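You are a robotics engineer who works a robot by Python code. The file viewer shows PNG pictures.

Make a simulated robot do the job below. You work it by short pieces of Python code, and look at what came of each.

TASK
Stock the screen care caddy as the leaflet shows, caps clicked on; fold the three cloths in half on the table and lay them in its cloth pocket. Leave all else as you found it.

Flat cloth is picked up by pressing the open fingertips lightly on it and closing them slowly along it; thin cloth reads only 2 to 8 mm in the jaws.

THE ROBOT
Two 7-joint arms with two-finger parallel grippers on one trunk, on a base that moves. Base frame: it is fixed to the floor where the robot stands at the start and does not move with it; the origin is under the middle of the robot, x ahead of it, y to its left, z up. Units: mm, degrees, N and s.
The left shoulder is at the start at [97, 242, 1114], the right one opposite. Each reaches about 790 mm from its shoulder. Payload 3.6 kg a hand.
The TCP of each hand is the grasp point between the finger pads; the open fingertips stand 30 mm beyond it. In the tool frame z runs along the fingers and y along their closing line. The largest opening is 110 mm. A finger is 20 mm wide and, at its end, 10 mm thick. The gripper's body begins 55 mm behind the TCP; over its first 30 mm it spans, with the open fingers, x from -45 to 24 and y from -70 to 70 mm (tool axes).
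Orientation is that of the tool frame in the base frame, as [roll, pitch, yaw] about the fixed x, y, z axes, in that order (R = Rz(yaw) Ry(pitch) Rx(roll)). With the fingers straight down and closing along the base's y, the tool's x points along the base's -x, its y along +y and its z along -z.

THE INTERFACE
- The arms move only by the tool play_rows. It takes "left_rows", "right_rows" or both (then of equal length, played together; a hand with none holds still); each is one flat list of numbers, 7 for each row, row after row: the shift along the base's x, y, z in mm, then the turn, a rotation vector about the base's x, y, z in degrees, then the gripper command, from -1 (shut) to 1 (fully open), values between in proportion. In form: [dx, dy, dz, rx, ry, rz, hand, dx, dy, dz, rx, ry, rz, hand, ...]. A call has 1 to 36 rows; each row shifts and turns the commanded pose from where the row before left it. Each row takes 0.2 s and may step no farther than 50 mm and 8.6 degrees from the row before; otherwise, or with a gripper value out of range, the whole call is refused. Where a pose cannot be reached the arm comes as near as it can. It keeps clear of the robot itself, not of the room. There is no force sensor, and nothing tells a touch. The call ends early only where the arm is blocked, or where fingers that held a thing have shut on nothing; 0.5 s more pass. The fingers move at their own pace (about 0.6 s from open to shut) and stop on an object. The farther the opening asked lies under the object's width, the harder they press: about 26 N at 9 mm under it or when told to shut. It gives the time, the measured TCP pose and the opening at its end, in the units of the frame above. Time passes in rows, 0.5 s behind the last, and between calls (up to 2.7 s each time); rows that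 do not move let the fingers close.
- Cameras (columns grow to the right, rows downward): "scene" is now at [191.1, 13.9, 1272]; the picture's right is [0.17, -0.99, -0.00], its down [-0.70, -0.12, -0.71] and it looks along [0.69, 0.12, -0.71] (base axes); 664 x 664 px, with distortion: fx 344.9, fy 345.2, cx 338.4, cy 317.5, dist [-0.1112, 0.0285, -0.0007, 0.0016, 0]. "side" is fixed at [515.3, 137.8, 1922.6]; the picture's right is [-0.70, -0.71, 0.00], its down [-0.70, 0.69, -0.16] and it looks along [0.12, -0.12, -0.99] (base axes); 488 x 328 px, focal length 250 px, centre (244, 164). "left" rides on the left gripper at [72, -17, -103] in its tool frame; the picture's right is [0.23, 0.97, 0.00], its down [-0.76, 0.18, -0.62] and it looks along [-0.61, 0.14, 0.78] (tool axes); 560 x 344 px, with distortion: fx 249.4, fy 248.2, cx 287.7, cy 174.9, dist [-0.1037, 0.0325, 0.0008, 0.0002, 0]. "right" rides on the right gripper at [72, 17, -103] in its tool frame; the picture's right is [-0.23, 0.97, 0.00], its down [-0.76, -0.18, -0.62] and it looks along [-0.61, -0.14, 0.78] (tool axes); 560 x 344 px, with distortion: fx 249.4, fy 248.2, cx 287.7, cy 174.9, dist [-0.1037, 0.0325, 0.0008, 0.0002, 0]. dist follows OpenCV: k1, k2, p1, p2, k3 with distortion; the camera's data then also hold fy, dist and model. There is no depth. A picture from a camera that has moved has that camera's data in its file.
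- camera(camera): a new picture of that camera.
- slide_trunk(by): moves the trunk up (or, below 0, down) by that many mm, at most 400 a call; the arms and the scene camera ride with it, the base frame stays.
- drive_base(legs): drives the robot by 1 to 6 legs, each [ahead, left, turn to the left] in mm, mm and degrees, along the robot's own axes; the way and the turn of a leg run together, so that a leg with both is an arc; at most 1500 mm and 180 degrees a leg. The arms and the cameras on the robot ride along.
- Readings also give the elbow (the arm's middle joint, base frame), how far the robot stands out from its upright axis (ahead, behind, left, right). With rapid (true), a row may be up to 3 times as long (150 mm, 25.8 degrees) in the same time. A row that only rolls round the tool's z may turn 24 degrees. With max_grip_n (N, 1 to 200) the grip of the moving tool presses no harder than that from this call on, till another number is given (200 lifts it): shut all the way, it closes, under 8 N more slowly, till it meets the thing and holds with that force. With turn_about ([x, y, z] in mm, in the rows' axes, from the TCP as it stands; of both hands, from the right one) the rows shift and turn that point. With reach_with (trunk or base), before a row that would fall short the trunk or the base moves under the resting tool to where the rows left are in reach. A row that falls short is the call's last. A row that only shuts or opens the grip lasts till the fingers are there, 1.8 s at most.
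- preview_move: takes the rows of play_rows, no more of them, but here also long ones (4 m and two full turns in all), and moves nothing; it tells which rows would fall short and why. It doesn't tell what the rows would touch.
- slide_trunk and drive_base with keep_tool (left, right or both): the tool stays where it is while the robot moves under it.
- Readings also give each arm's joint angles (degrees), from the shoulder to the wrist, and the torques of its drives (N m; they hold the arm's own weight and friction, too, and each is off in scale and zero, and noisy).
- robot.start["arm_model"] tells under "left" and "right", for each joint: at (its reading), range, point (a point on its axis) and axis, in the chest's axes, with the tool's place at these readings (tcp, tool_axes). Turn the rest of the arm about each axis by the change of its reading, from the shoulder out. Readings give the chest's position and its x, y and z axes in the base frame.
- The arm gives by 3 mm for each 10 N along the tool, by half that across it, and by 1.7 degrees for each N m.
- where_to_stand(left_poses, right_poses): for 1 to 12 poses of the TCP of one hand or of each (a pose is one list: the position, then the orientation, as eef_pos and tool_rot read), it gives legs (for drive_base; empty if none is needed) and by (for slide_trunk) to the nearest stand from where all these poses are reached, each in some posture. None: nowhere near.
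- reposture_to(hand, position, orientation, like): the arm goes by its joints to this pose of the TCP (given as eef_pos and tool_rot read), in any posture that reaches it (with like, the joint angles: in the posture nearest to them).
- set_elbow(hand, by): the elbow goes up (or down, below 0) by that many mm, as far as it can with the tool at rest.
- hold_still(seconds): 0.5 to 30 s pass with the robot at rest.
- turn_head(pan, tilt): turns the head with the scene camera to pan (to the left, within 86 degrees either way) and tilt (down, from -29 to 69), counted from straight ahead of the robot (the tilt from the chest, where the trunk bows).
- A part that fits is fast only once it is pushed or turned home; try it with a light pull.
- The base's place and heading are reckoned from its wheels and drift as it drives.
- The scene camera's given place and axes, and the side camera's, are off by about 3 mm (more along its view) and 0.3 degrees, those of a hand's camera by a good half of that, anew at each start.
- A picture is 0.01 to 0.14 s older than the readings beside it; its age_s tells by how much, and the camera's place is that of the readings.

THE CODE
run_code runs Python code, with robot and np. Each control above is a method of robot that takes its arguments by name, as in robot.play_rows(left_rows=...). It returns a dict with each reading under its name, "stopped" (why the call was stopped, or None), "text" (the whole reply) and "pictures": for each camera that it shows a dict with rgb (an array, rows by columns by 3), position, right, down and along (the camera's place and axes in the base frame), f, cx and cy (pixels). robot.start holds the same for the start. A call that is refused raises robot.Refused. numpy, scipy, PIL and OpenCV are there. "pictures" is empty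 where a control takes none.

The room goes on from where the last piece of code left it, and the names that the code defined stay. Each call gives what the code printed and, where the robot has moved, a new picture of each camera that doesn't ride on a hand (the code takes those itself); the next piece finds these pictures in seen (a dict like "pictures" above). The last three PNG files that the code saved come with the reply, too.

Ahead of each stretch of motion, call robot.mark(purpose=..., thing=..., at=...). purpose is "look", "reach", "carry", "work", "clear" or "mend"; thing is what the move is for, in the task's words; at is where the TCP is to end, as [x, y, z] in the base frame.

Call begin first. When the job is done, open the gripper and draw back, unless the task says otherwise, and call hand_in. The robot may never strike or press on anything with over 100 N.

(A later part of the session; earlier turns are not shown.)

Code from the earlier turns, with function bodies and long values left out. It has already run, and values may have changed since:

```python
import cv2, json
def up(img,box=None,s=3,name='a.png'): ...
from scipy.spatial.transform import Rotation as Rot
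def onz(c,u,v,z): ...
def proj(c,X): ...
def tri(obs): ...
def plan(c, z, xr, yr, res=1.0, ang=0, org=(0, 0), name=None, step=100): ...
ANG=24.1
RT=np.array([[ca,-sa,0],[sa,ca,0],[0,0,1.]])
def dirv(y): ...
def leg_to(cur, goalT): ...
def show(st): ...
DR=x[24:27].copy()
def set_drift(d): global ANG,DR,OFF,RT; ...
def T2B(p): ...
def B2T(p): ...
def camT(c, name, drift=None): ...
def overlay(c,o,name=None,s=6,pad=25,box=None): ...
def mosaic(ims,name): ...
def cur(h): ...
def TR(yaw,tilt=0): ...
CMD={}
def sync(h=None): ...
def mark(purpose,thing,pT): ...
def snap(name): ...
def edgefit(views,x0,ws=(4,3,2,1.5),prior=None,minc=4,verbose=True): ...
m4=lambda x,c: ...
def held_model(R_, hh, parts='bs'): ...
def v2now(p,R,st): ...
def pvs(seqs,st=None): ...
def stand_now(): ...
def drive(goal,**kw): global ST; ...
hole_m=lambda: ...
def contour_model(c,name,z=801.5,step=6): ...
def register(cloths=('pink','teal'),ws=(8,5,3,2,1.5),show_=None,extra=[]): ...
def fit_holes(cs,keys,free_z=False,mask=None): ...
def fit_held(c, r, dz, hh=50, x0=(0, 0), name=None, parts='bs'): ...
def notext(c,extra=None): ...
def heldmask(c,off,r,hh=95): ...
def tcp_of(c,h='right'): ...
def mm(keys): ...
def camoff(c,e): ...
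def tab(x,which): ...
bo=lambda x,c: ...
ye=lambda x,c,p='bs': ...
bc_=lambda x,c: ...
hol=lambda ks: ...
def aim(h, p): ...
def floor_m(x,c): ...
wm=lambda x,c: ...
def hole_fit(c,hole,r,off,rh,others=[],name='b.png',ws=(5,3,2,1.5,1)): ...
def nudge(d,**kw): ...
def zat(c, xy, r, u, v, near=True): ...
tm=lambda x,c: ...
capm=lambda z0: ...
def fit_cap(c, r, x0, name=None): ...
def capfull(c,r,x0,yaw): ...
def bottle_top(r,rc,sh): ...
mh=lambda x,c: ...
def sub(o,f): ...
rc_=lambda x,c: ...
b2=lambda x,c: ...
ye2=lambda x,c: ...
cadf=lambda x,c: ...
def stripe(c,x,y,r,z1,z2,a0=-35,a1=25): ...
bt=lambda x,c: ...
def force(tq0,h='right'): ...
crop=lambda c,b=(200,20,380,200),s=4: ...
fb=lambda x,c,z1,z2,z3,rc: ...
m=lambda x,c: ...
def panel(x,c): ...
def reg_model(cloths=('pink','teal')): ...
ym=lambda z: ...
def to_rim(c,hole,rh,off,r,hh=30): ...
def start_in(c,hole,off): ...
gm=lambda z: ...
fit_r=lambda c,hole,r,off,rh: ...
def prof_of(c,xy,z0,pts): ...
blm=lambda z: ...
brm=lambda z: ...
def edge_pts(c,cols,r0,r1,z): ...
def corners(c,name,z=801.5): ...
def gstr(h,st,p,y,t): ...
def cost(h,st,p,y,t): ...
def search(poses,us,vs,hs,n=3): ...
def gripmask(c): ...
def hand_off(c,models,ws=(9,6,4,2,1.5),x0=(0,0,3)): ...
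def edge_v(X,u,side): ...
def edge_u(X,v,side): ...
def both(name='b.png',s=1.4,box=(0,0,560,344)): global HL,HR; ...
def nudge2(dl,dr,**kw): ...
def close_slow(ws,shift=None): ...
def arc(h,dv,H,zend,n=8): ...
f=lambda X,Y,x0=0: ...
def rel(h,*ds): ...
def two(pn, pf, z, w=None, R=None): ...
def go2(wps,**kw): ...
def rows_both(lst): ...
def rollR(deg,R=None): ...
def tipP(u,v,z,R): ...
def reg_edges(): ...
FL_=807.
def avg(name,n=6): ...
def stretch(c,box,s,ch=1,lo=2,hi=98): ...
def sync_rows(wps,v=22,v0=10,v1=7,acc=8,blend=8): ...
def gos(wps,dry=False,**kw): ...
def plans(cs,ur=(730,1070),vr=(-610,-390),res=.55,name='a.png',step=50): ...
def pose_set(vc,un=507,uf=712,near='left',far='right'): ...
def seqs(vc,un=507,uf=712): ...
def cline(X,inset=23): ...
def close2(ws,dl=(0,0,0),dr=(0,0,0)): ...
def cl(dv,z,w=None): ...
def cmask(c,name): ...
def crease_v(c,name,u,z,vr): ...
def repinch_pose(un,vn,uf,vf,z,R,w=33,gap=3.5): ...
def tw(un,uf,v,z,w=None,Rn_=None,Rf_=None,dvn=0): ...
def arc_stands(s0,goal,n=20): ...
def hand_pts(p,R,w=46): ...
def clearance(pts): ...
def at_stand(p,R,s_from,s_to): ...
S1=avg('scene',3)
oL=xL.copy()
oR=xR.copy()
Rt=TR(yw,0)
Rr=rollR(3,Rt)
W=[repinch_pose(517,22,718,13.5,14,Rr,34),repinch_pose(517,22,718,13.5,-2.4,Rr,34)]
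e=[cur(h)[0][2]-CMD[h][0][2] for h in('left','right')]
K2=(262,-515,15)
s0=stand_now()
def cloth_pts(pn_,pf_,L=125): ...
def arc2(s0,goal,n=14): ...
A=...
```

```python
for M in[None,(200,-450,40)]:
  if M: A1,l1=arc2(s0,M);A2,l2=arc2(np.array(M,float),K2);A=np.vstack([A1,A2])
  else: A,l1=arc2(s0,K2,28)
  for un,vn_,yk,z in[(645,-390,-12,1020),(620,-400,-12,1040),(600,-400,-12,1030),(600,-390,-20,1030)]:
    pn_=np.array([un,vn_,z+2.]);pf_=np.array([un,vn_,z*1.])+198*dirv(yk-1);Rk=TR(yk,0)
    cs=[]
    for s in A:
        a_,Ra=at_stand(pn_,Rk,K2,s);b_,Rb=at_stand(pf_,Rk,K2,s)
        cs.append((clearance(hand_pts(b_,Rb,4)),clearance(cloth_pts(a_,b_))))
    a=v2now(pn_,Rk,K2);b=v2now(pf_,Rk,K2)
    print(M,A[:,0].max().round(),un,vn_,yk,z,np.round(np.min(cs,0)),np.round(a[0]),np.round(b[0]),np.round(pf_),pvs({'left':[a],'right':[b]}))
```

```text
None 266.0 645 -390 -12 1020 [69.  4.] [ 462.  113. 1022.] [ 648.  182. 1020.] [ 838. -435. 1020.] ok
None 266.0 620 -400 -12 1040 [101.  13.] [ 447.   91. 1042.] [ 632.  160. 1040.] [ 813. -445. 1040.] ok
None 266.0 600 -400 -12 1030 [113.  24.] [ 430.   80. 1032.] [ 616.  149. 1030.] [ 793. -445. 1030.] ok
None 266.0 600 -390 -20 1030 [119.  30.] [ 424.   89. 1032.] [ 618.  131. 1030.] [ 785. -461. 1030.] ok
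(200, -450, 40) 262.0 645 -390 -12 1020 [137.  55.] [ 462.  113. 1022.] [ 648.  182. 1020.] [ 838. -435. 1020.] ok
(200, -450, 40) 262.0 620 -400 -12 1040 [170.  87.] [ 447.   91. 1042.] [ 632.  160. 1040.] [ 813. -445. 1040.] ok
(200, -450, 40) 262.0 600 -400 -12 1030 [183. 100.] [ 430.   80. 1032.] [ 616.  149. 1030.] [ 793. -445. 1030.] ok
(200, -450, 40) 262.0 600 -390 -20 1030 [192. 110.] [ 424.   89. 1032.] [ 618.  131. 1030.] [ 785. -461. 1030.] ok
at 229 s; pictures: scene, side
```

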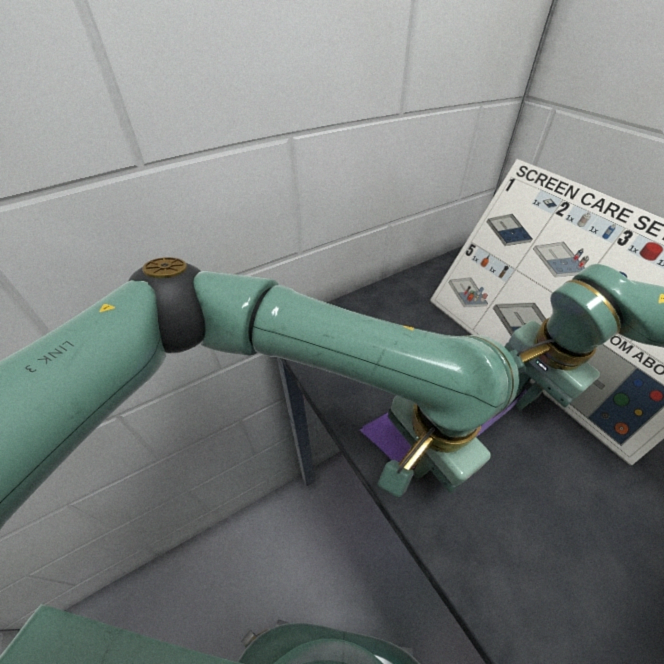

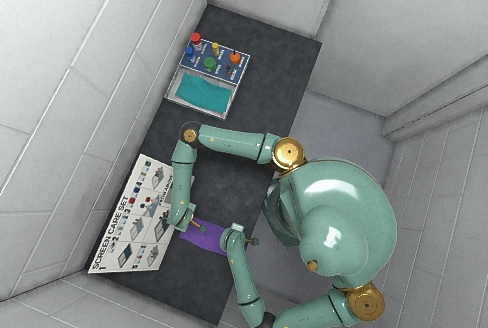

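```python
M=(200,-450,40);un,vn_,yk,z=645,-390,-12,1012
pn_=np.array([un,vn_,z+2.]);pf_=np.array([un,vn_,z*1.])+200*dirv(yk-1.5);Rk=TR(yk,0)
a=v2now(pn_,Rk,K2);b=v2now(pf_,Rk,K2)
L_=CMD['left'][0].copy();R_=CMD['right'][0].copy()
mid=((L_+(a[0]-L_)*[.15,.3,.42],None),(R_+(b[0]-R_)*[.12,.28,.42],None))
out,_=sync_rows([mid,(a,b)],v=30,v0=8,v1=12,acc=10,blend=15)
pl=L_+np.cumsum(out['left'][:,:3],0)@RT;pr=R_+np.cumsum(out['right'][:,:3],0)@RT
dist=np.linalg.norm((pl-oL-pr+oR),axis=1);print(np.linalg.norm(L_-oL-R_+oR),np.round(dist,1))
assert dist.max()<208
mark('carry','purple cloth',b[0])
gos([mid,(a,b)],v=30,v0=8,v1=12,acc=10,blend=15)
both('b.png',2.4,(130,0,460,200));S=snap('scene');up(S,(240,200,520,480),3.4,'a.png')
```

```text
205.1669692224462 [205.2 205.3 205.6 205.9 205.5 204.8 204.6 204.9 205.6 206.4 207. ]
left 11 rows; at [ 461.74  114.13 1014.  ] err [-0.21  0.9  -0.  ] rot err [ 0.19  0.07 -0.  ] w 2.9 q [ 117.   18.  -88.  112.  141. -111.  103.] elb [ 240.  299. 1192.]
right 11 rows; at [ 648.75  181.26 1012.8 ] err [-1.41  0.35  0.8 ] rot err [ 0.  0. -0.] w 2.6 q [ 123.   15. -106.   74. -100.  103. -130.] elb [ 690. -106. 1214.]
at 234 s; pictures: scene, side, b.png, a.png
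```

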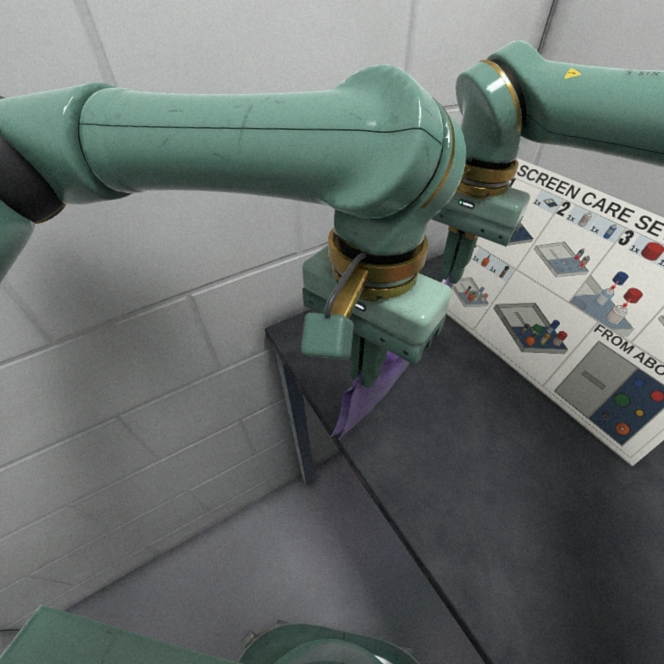

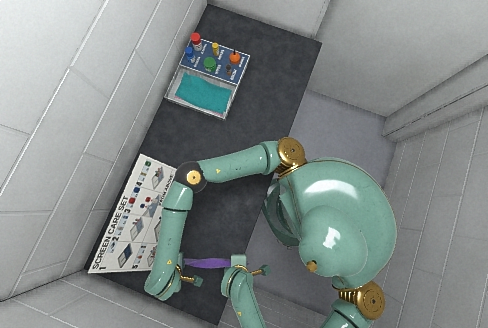

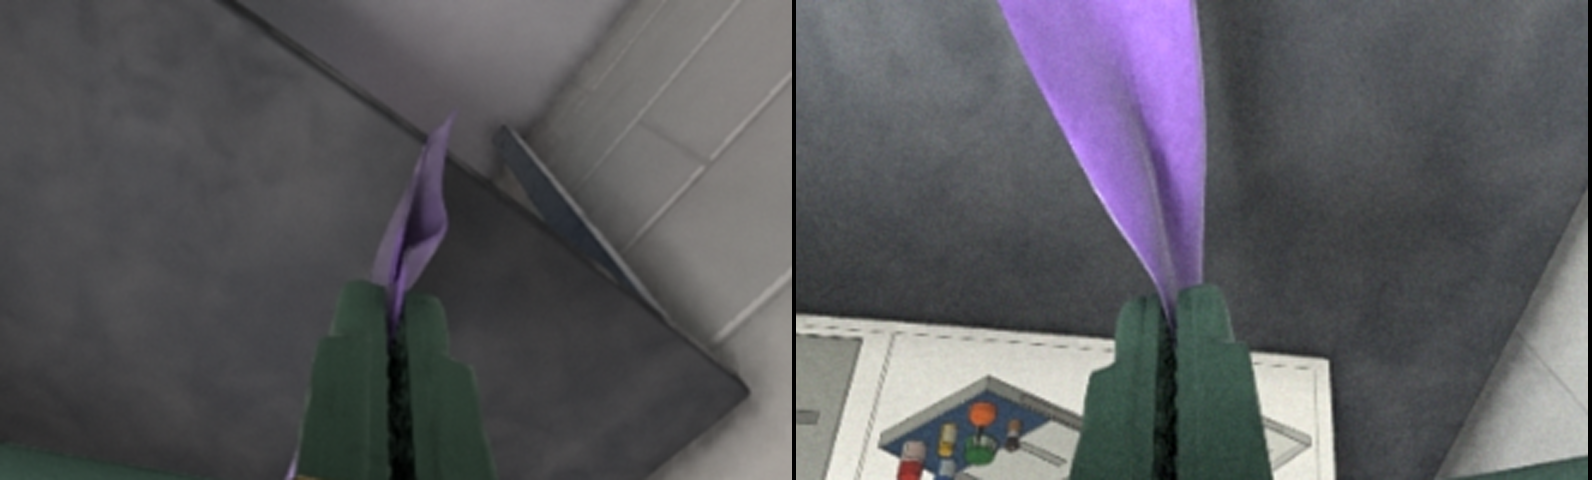

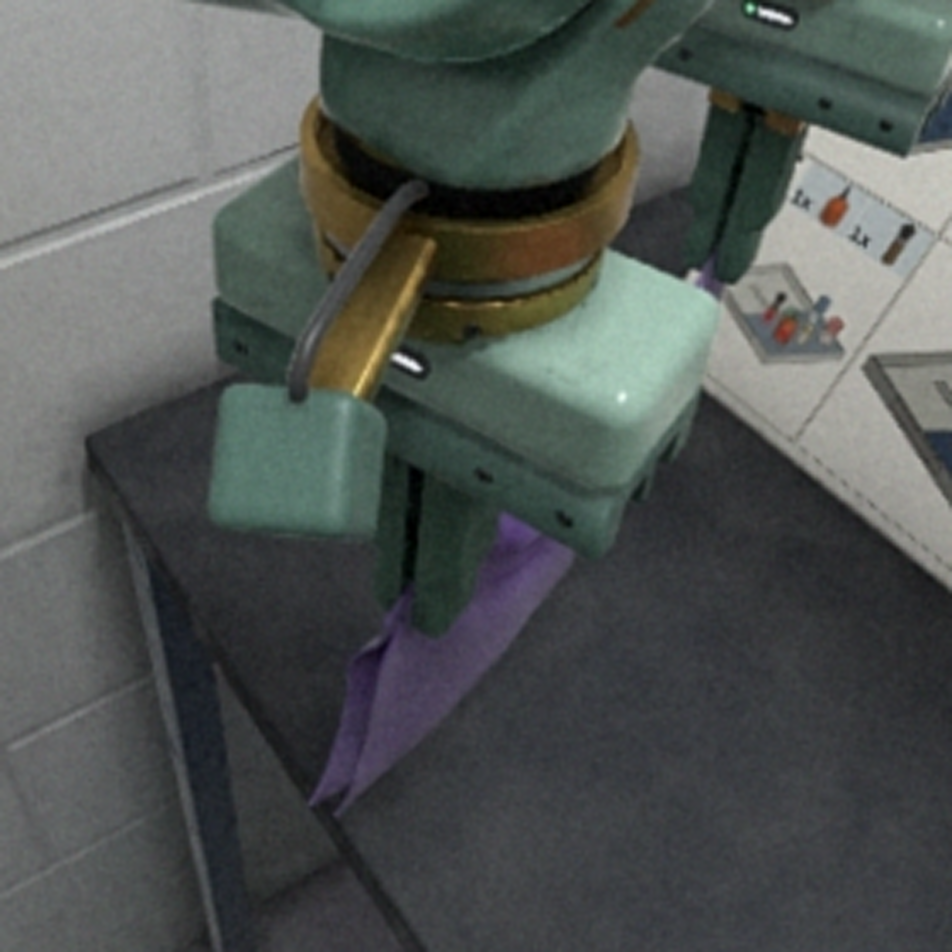

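```python
K2=(260,-515,15)
s0=stand_now();A1,l1=arc2(s0,M);A2,l2=arc2(np.array(M,float),K2);print(l1,l2)
mark('carry','purple cloth',pf_)
ST=robot.drive_base(legs=[l1,l2]);sync();show(ST)
S=snap('scene');both('b.png')
overlay(S,reg_model(()),'a.png',1.6,box=(0,0,664,664));
```

```text
[-181.42849651001742, -171.87608252481118, -8.278313075170068] [23.39211269392564, -86.04154410721618, -25.0]
t 237.6 stopped None
left T [ 640.95 -385.76 1013.6 ] yaw -11.1 tilt 0.1 roll 0.0 w 2.9 q [ 117.   18.  -88.  112.  141. -111.  103.] elb [ 553.99 -110.1  1190.9 ]
right T [ 835.88 -429.61 1012.1 ] yaw -11.1 tilt -0.0 roll 0.1 w 2.6 q [ 123.   15. -106.   74. -100.  103. -130.] elb [ 715.61 -694.31 1214.1 ]
base [ 260.06 -519.87] 16.3 chest [ 335.87 -495.23 1118.  ] bow 12.5
at 239 s; pictures: scene, side, b.png, a.png
```

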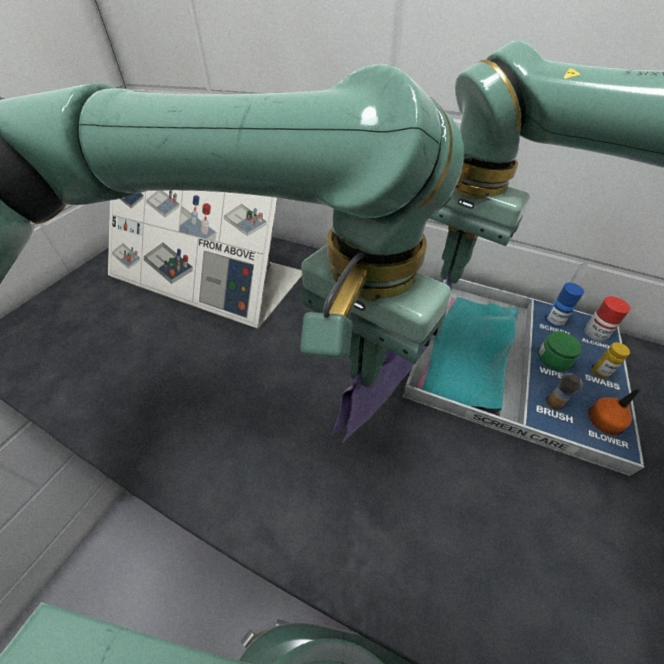

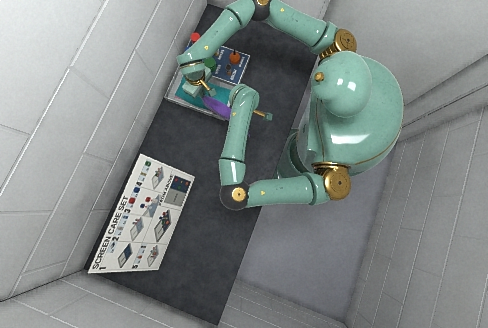

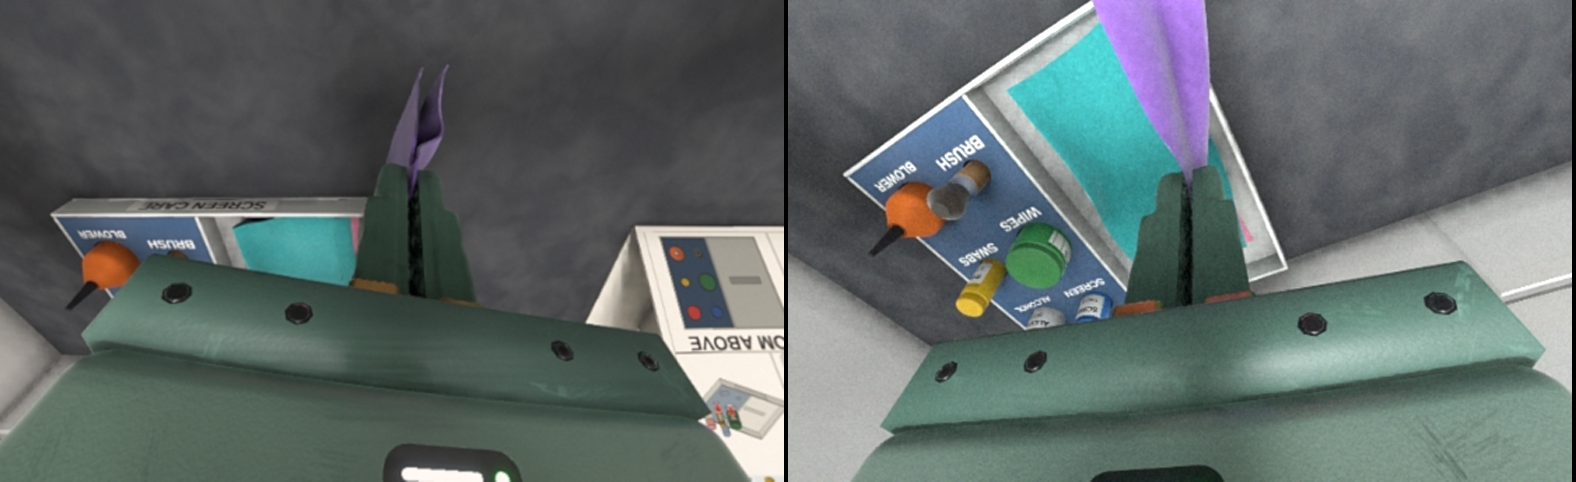

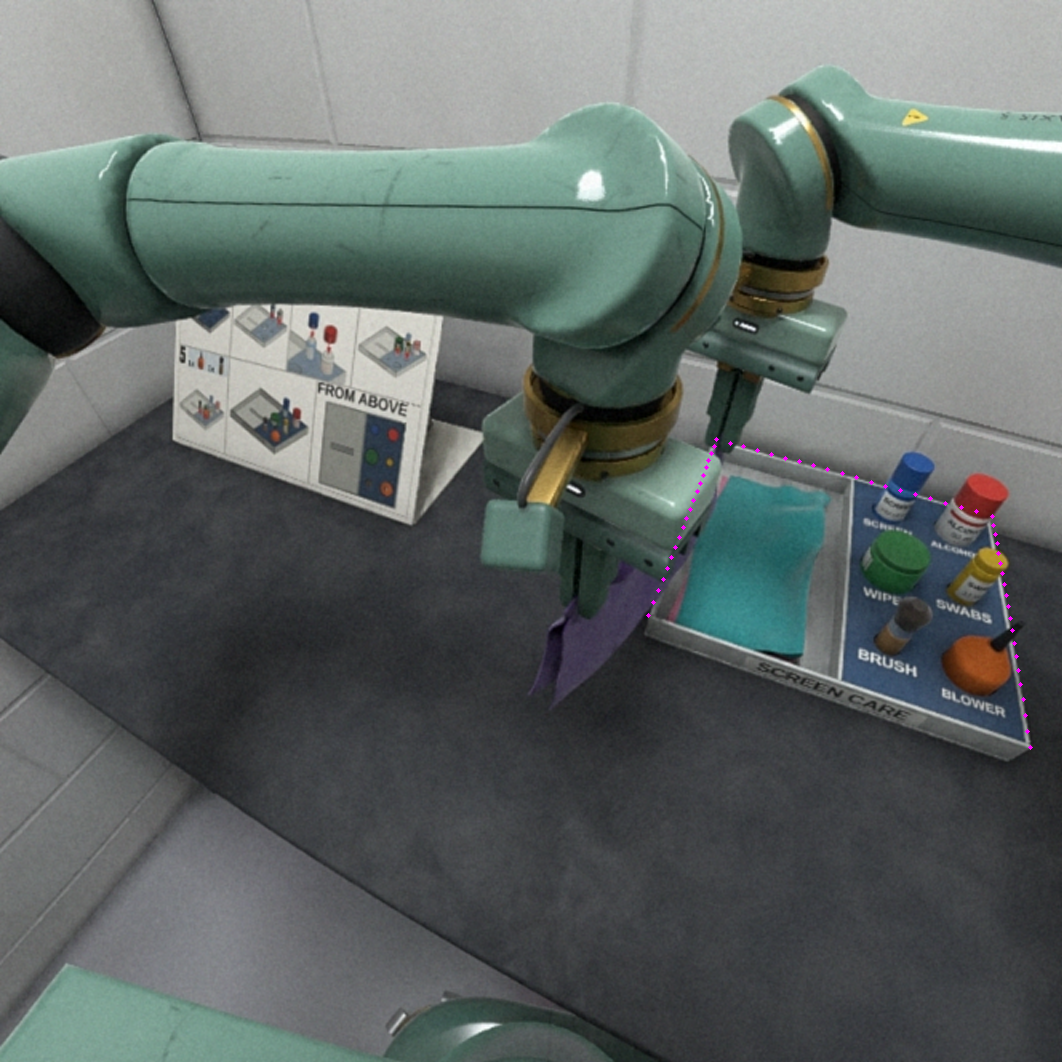

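```python
raw=robot.camera(camera='scene')['pictures']['scene']
Sx=avg('scene',3)
g0=cv2.cvtColor(S1['rgb'],cv2.COLOR_RGB2GRAY).astype(np.float32);g1=cv2.cvtColor(Sx['rgb'],cv2.COLOR_RGB2GRAY).astype(np.float32)
def tm(x,y,r=9,s=8):
    R=cv2.matchTemplate(g1[y-r-s:y+r+s+1,x-r-s:x+r+s+1],g0[y-r:y+r+1,x-r:x+r+1],cv2.TM_CCOEFF_NORMED);j,i=np.unravel_index(R.argmax(),R.shape)
    sub=lambda a,b,c:0.5*(a-c)/(a-2*b+c)
    return x+i-s+sub(*R[j,i-1:i+2]),y+j-s+sub(*R[j-1:j+2,i]),R.max()
pts=[(258,325,803),(110,272,803),(240,305,825),(405,388,830),(638,466,830),(525,424,830),(551,413,830),(510,432,815),(552,369,830)]
M_=[(onz(S1,x,y,z),tm(x,y)) for x,y,z in pts];print([np.round(m[1][2],2) for m in M_])
s=stand_now();piv=T2B([s[0],s[1],0])
def dd(x):
    Ra=Rot.from_euler('z',DR[2],degrees=True).as_matrix();Rb=Rot.from_euler('z',DR[2]+x[2],degrees=True).as_matrix()
    return np.r_[(Ra@piv-Rb@piv)[:2]+DR[:2]+x[:2],DR[2]+x[2]]
from scipy.optimize import least_squares
r=least_squares(lambda x:(proj(camT(raw,'scene',dd(x)),[m[0] for m in M_])-np.array([m[1][:2] for m in M_])).ravel(),[0,0,0],loss='soft_l1',f_scale=.5)
print(r.x,np.abs(r.fun).max())
old={h:(T2B(CMD[h][0]),RT@CMD[h][1]) for h in CMD};set_drift(dd(r.x))
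for h in CMD: CMD[h]=(B2T(old[h][0]),RT.T@old[h][1])
print(stand_now())
S=avg('scene',3);HL=avg('left',3);HR=avg('right',3)
print('near crease corner',tri([(HR,(1008-788)/1.4-.5,90/1.4-.5),(S,803/1.6-.5,655/1.6-.5)]),tri([(HR,(1008-788)/1.4-.5,90/1.4-.5),(HL,233/1.4-.5,228/1.4-.5)]))
for px in[(845,174),(1287,268),(965,96)]: print(onz(HR,(px[0]-788)/1.4-.5,px[1]/1.4-.5,833))
mosaic([crop(S,(420,285,540,425),6),crop(HL,(140,135,270,205),6)],'a.png')
```

```text
[np.float32(0.96), np.float32(0.99), np.float32(0.98), np.float32(0.88), np.float32(0.98), np.float32(0.97), np.float32(0.97), np.float32(0.97), np.float32(0.97)]
[ 0.88  1.57 -0.2 ] 0.16138044481795077
[ 262.1  -515.52   15.66]
near crease corner (array([ 770.57, -559.36,  831.08]), [1.2, 1.2]) (array([ 771.05, -552.45,  841.5 ]), [2.1, 2.1])
[ 758.   -756.47  833.  ]
[1047.5  -410.49  833.  ]
[ 758.51 -594.81  833.  ]
at 239 s; pictures: a.png
```

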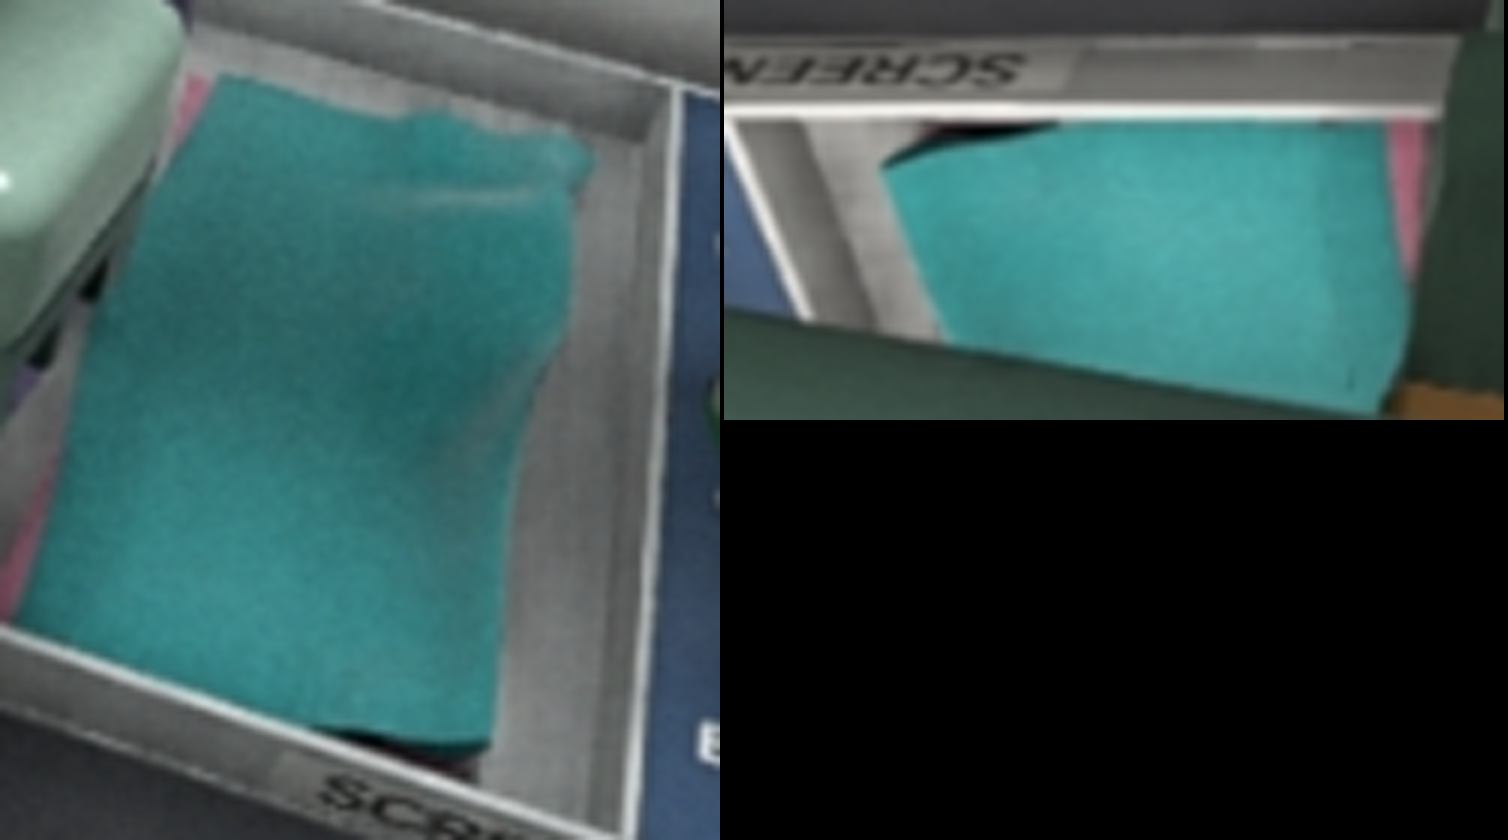

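```python
mark('carry','purple cloth',tw(797,997,-540,FL_+17)[1][0])
W1=[tw(752,951,-379,FL_+153,None,TR(-2,8),TR(-2,20)),tw(798,997,-381,FL_+126)]
W2=[tw(798,997,-420,FL_+117),tw(798,997,-460,FL_+93),tw(798,997,-498,FL_+63),tw(798,997,-528,FL_+44),tw(798,997,-538,FL_+33),tw(798,997,-540,FL_+17)]
print(pvs({'left':[w[0][:2] for w in W1+W2],'right':[w[1][:2] for w in W1+W2]}))
gos(W1,v=34,v0=12,v1=10,acc=12,blend=16)
both('c.png');print([np.round(onz(HL,290,40,z)) for z in(820,)])
if min(ST['left_width'],ST['right_width'])>1.5:
    gos(W2,v=22,v0=10,v1=6,acc=8,blend=5)
both('b.png');S=snap('scene');D=snap('side');plans(((S,814),(HL,818),(HR,817),(D,814)))
```

```text
ok
left 8 rows; at [ 791.86 -381.76  964.3 ] err [ 0.09 -0.76 -0.04] rot err [ 0.1 -0.  -0.1] w 2.9 q [ 106.   10.  -88.   86.  116. -106.   93.] elb [ 583. -147. 1133.]
right 8 rows; at [ 982.86 -381.63  960.2 ] err [-0.52 -0.63  0.47] rot err [ 0.    0.3  -0.02] w 2.6 q [ 112.   -3. -112.   39. -113.   81. -143.] elb [ 706. -599. 1153.]
[array([ 787., -386.,  820.])]
left 11 rows; at [ 791.31 -541.12  855.8 ] err [-0.45 -1.12  0.46] rot err [ 0.1 -0.  -0.1] w 2.9 q [ 94. -18. -94.  61. 102. -95.  94.] elb [ 598. -298. 1071.]
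right 11 rows; at [ 982.73 -541.27  852.  ] err [-0.65 -1.27  1.27] rot err [ 0.09  0.4  -0.07] w 2.6 q [ 107.   26. -117.   73. -123.   66. -126.] elb [ 732. -755. 1127.]
at 245 s; pictures: scene, side, b.png, t.png, a.png
```

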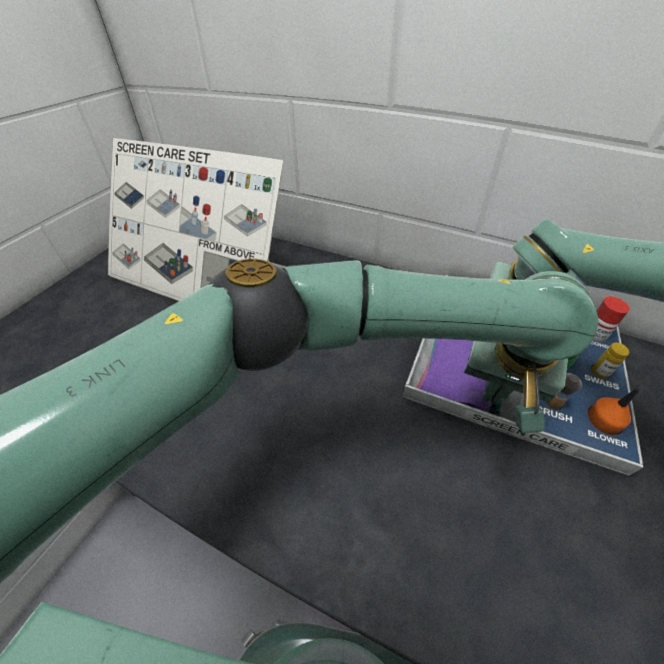

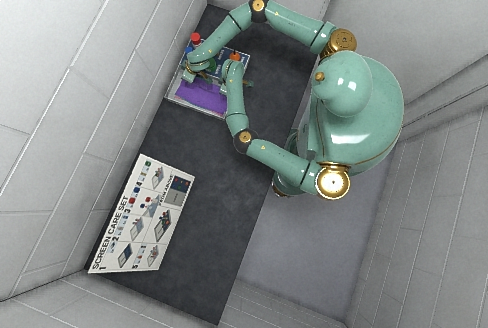

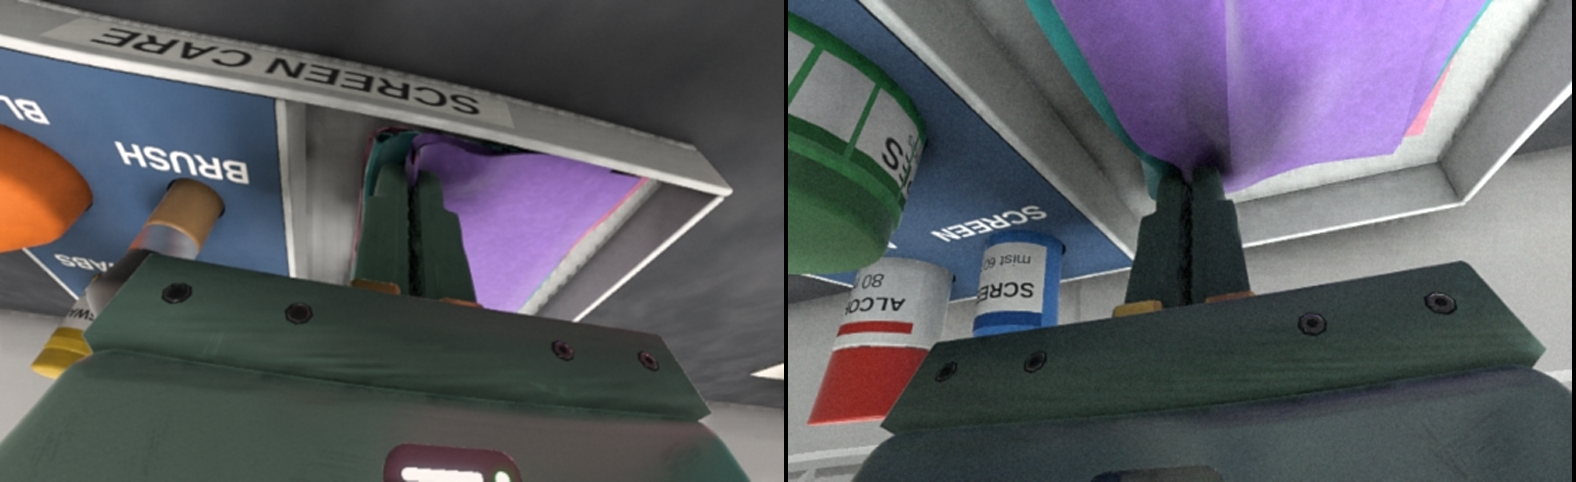

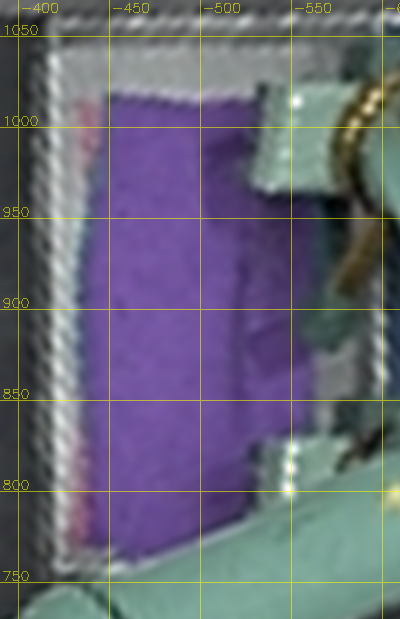

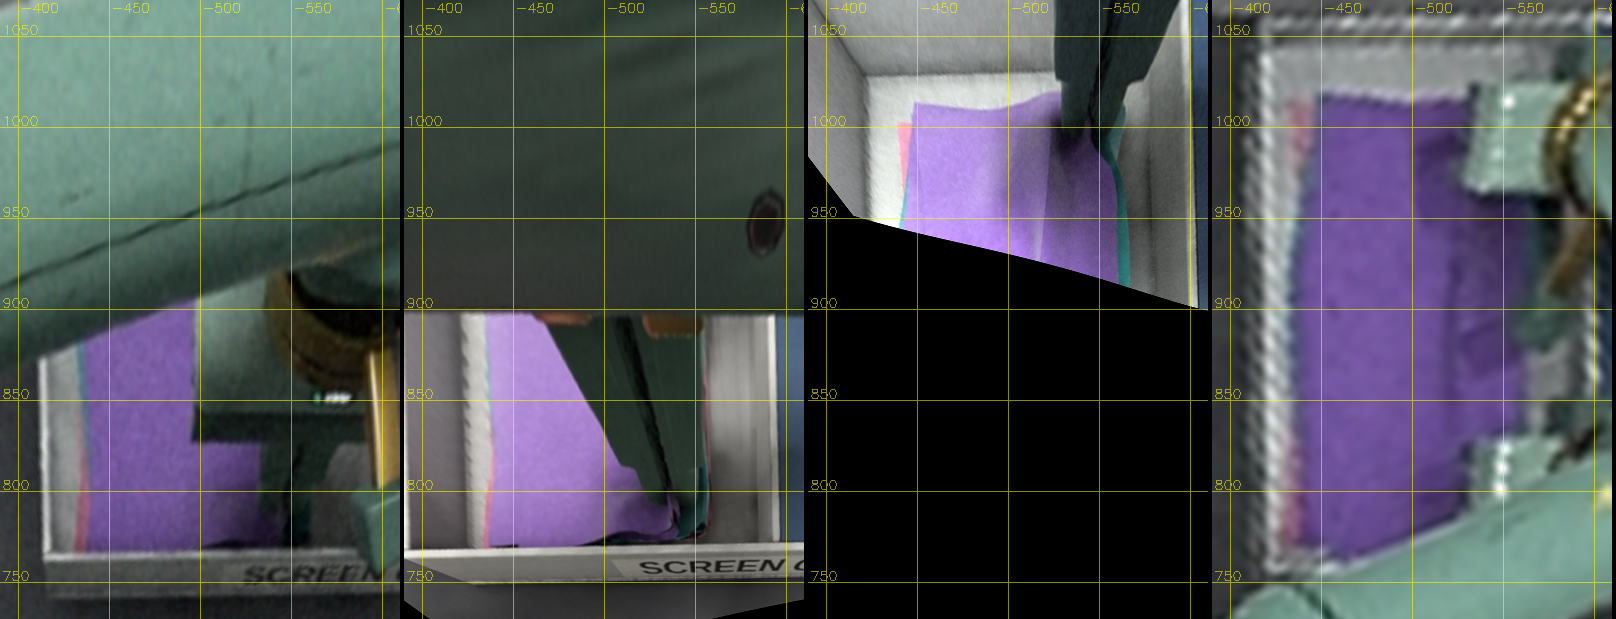

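```python
mark('clear','purple cloth',CMD['right'][0]+[-45,25,120])
rows_both([((0,-3,3),12),((0,-3,4),24),((-1,-1,8),34),((-4,1,17),40),((-9,6,27),46),((-13,10,30),52),((-12,9,21),56),((-6,6,10),58)])
both('b.png');S=snap('scene');D=snap('side');plans(((S,814),(HL,818),(HR,817),(D,814)))
```

```text
left 8 rows; at [ 747.17 -516.58  975.9 ] err [ 0.41 -1.58  0.56] rot err [ 0.    0.2  -0.12] w 58.8 q [ 109.   -8.  -88.   81.  119. -107.  108.] elb [ 601. -247. 1152.]
right 8 rows; at [ 938.04 -516.5   970.9 ] err [-0.34 -1.5   0.17] rot err [-0.09 -0.2   0.03] w 58.6 q [ 123.   28. -116.   86. -120.   79. -126.] elb [ 718. -766. 1204.]
at 247 s; pictures: scene, side, b.png, t.png, a.png
```

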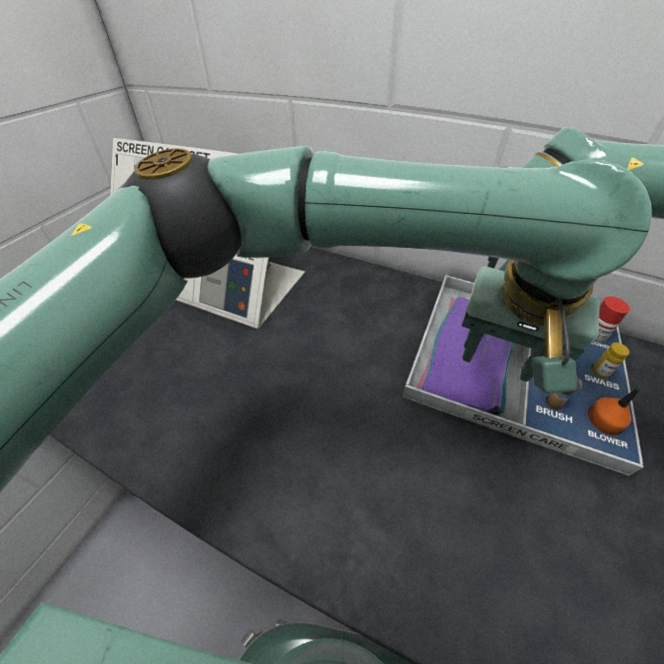

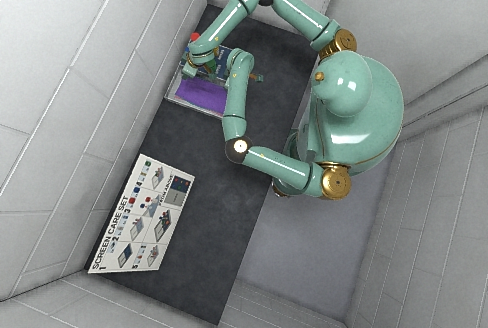

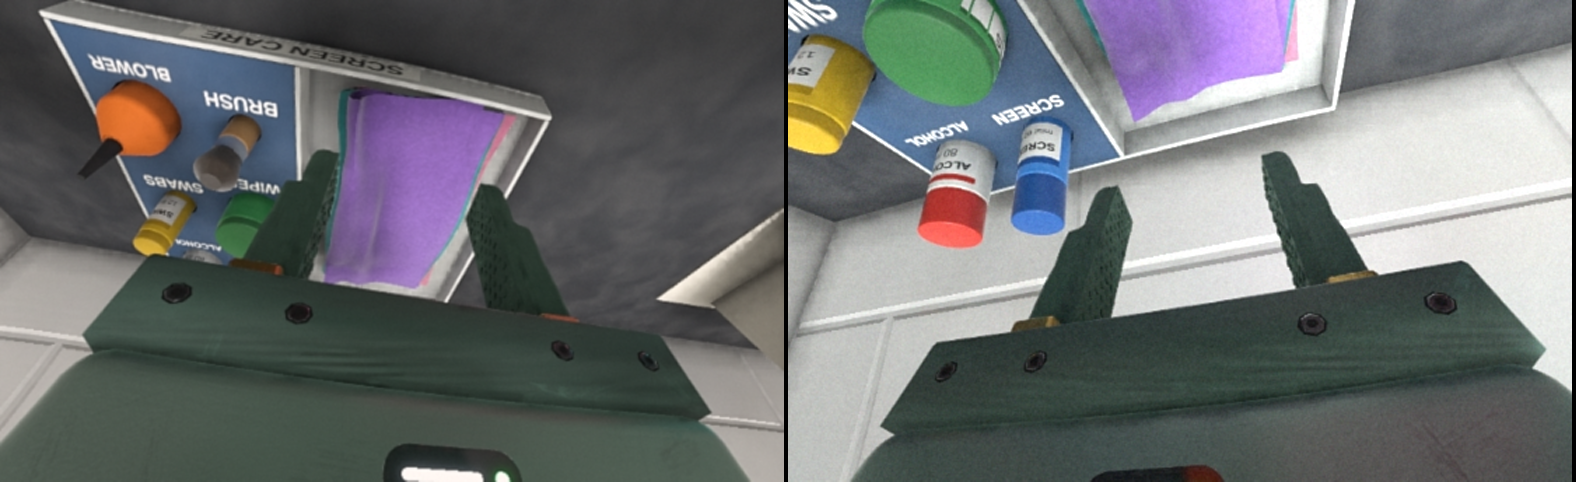

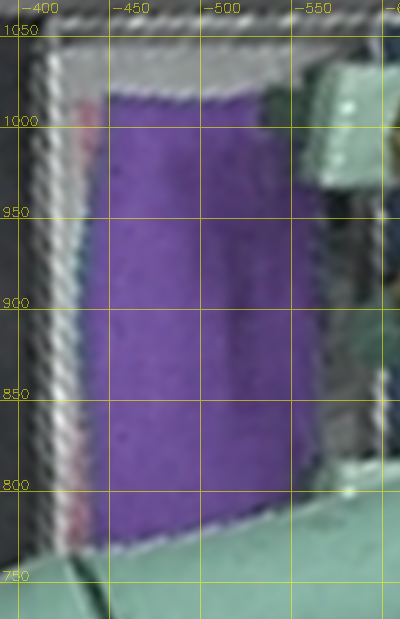

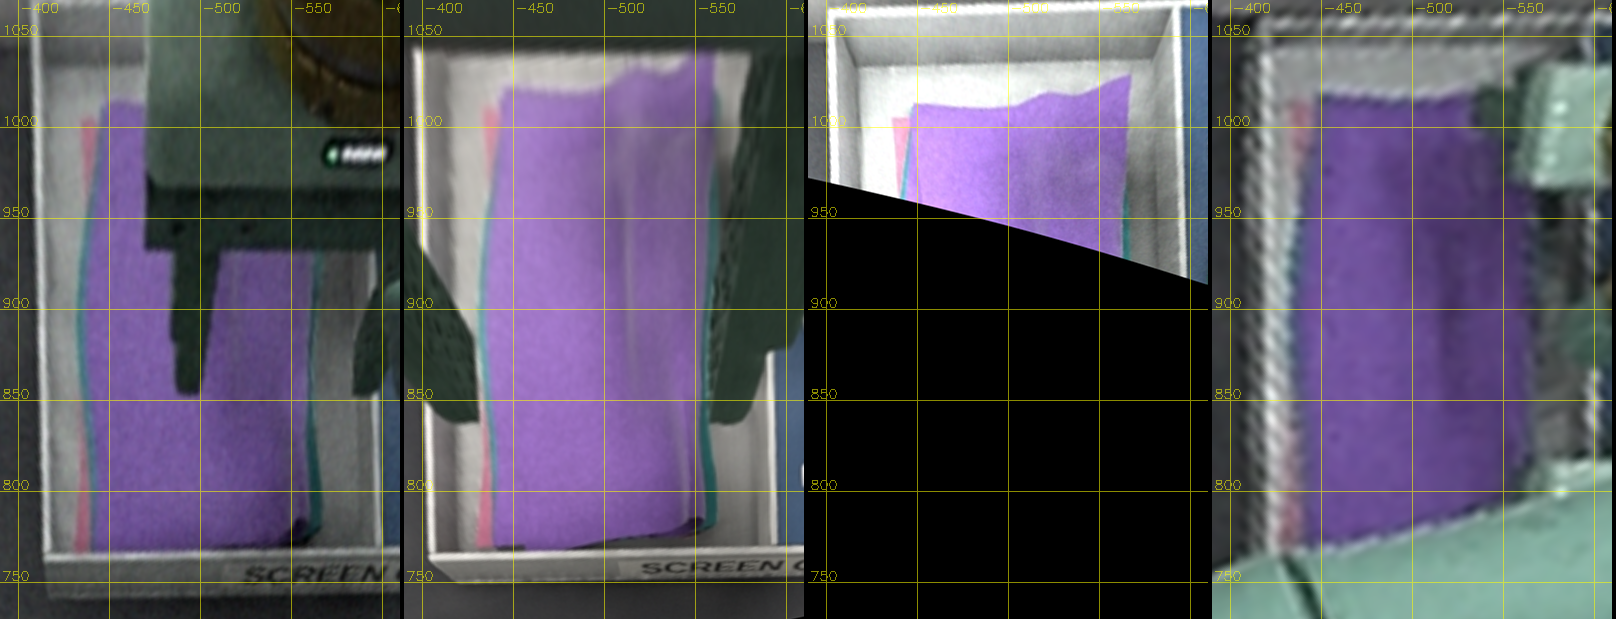

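```python
pl_=np.array([575,-260,1000.]);pr_=np.array([680,-720,1010.])
mark('clear','screen care caddy',pr_)
gos([((CMD['left'][0]+[-70,70,20],TR(4,8),0.6),(CMD['right'][0]+[-100,-45,32],TR(3,18),0.6)),((pl_,TR(10,4),1.),(pr_,TR(8,6),1.))],v=42,v0=14,v1=10,acc=14,blend=25)
S=avg('scene',5);D=avg('side',5);show(ST)
up(S,(380,250,664,490),4.2,'a.png');up(D,(150,20,270,130),8,'b.png')
plan(S,815,(730,1080),(-780,-390),0.45,0,name='c.png',step=50);
```

```text
STOPPED stopped in row 9 (right hand): the arm was blocked; the commanded pose is now the measured one
t 249.6 stopped stopped in row 9 (right hand): the arm was blocked; the commanded pose is now the measured one
left T [ 616.77 -338.14  998.7 ] yaw 7.2 tilt 6.0 roll -0.3 w 107.1 q [ 117.   29.  -90.  126.  133. -106.  122.] elb [ 523.24  -60.98 1189.  ]
right T [ 746.8  -649.98 1008.3 ] yaw 6.1 tilt 11.5 roll -0.3 w 106.6 q [ 143.   60. -119.  130. -112.   97. -134.] elb [ 629.9  -931.69 1218.  ]
base [ 261.35 -518.63] 16.1 chest [ 336.85 -493.65 1118.9 ] bow 12.5
at 250 s; pictures: scene, side, a.png, b.png, c.png
```

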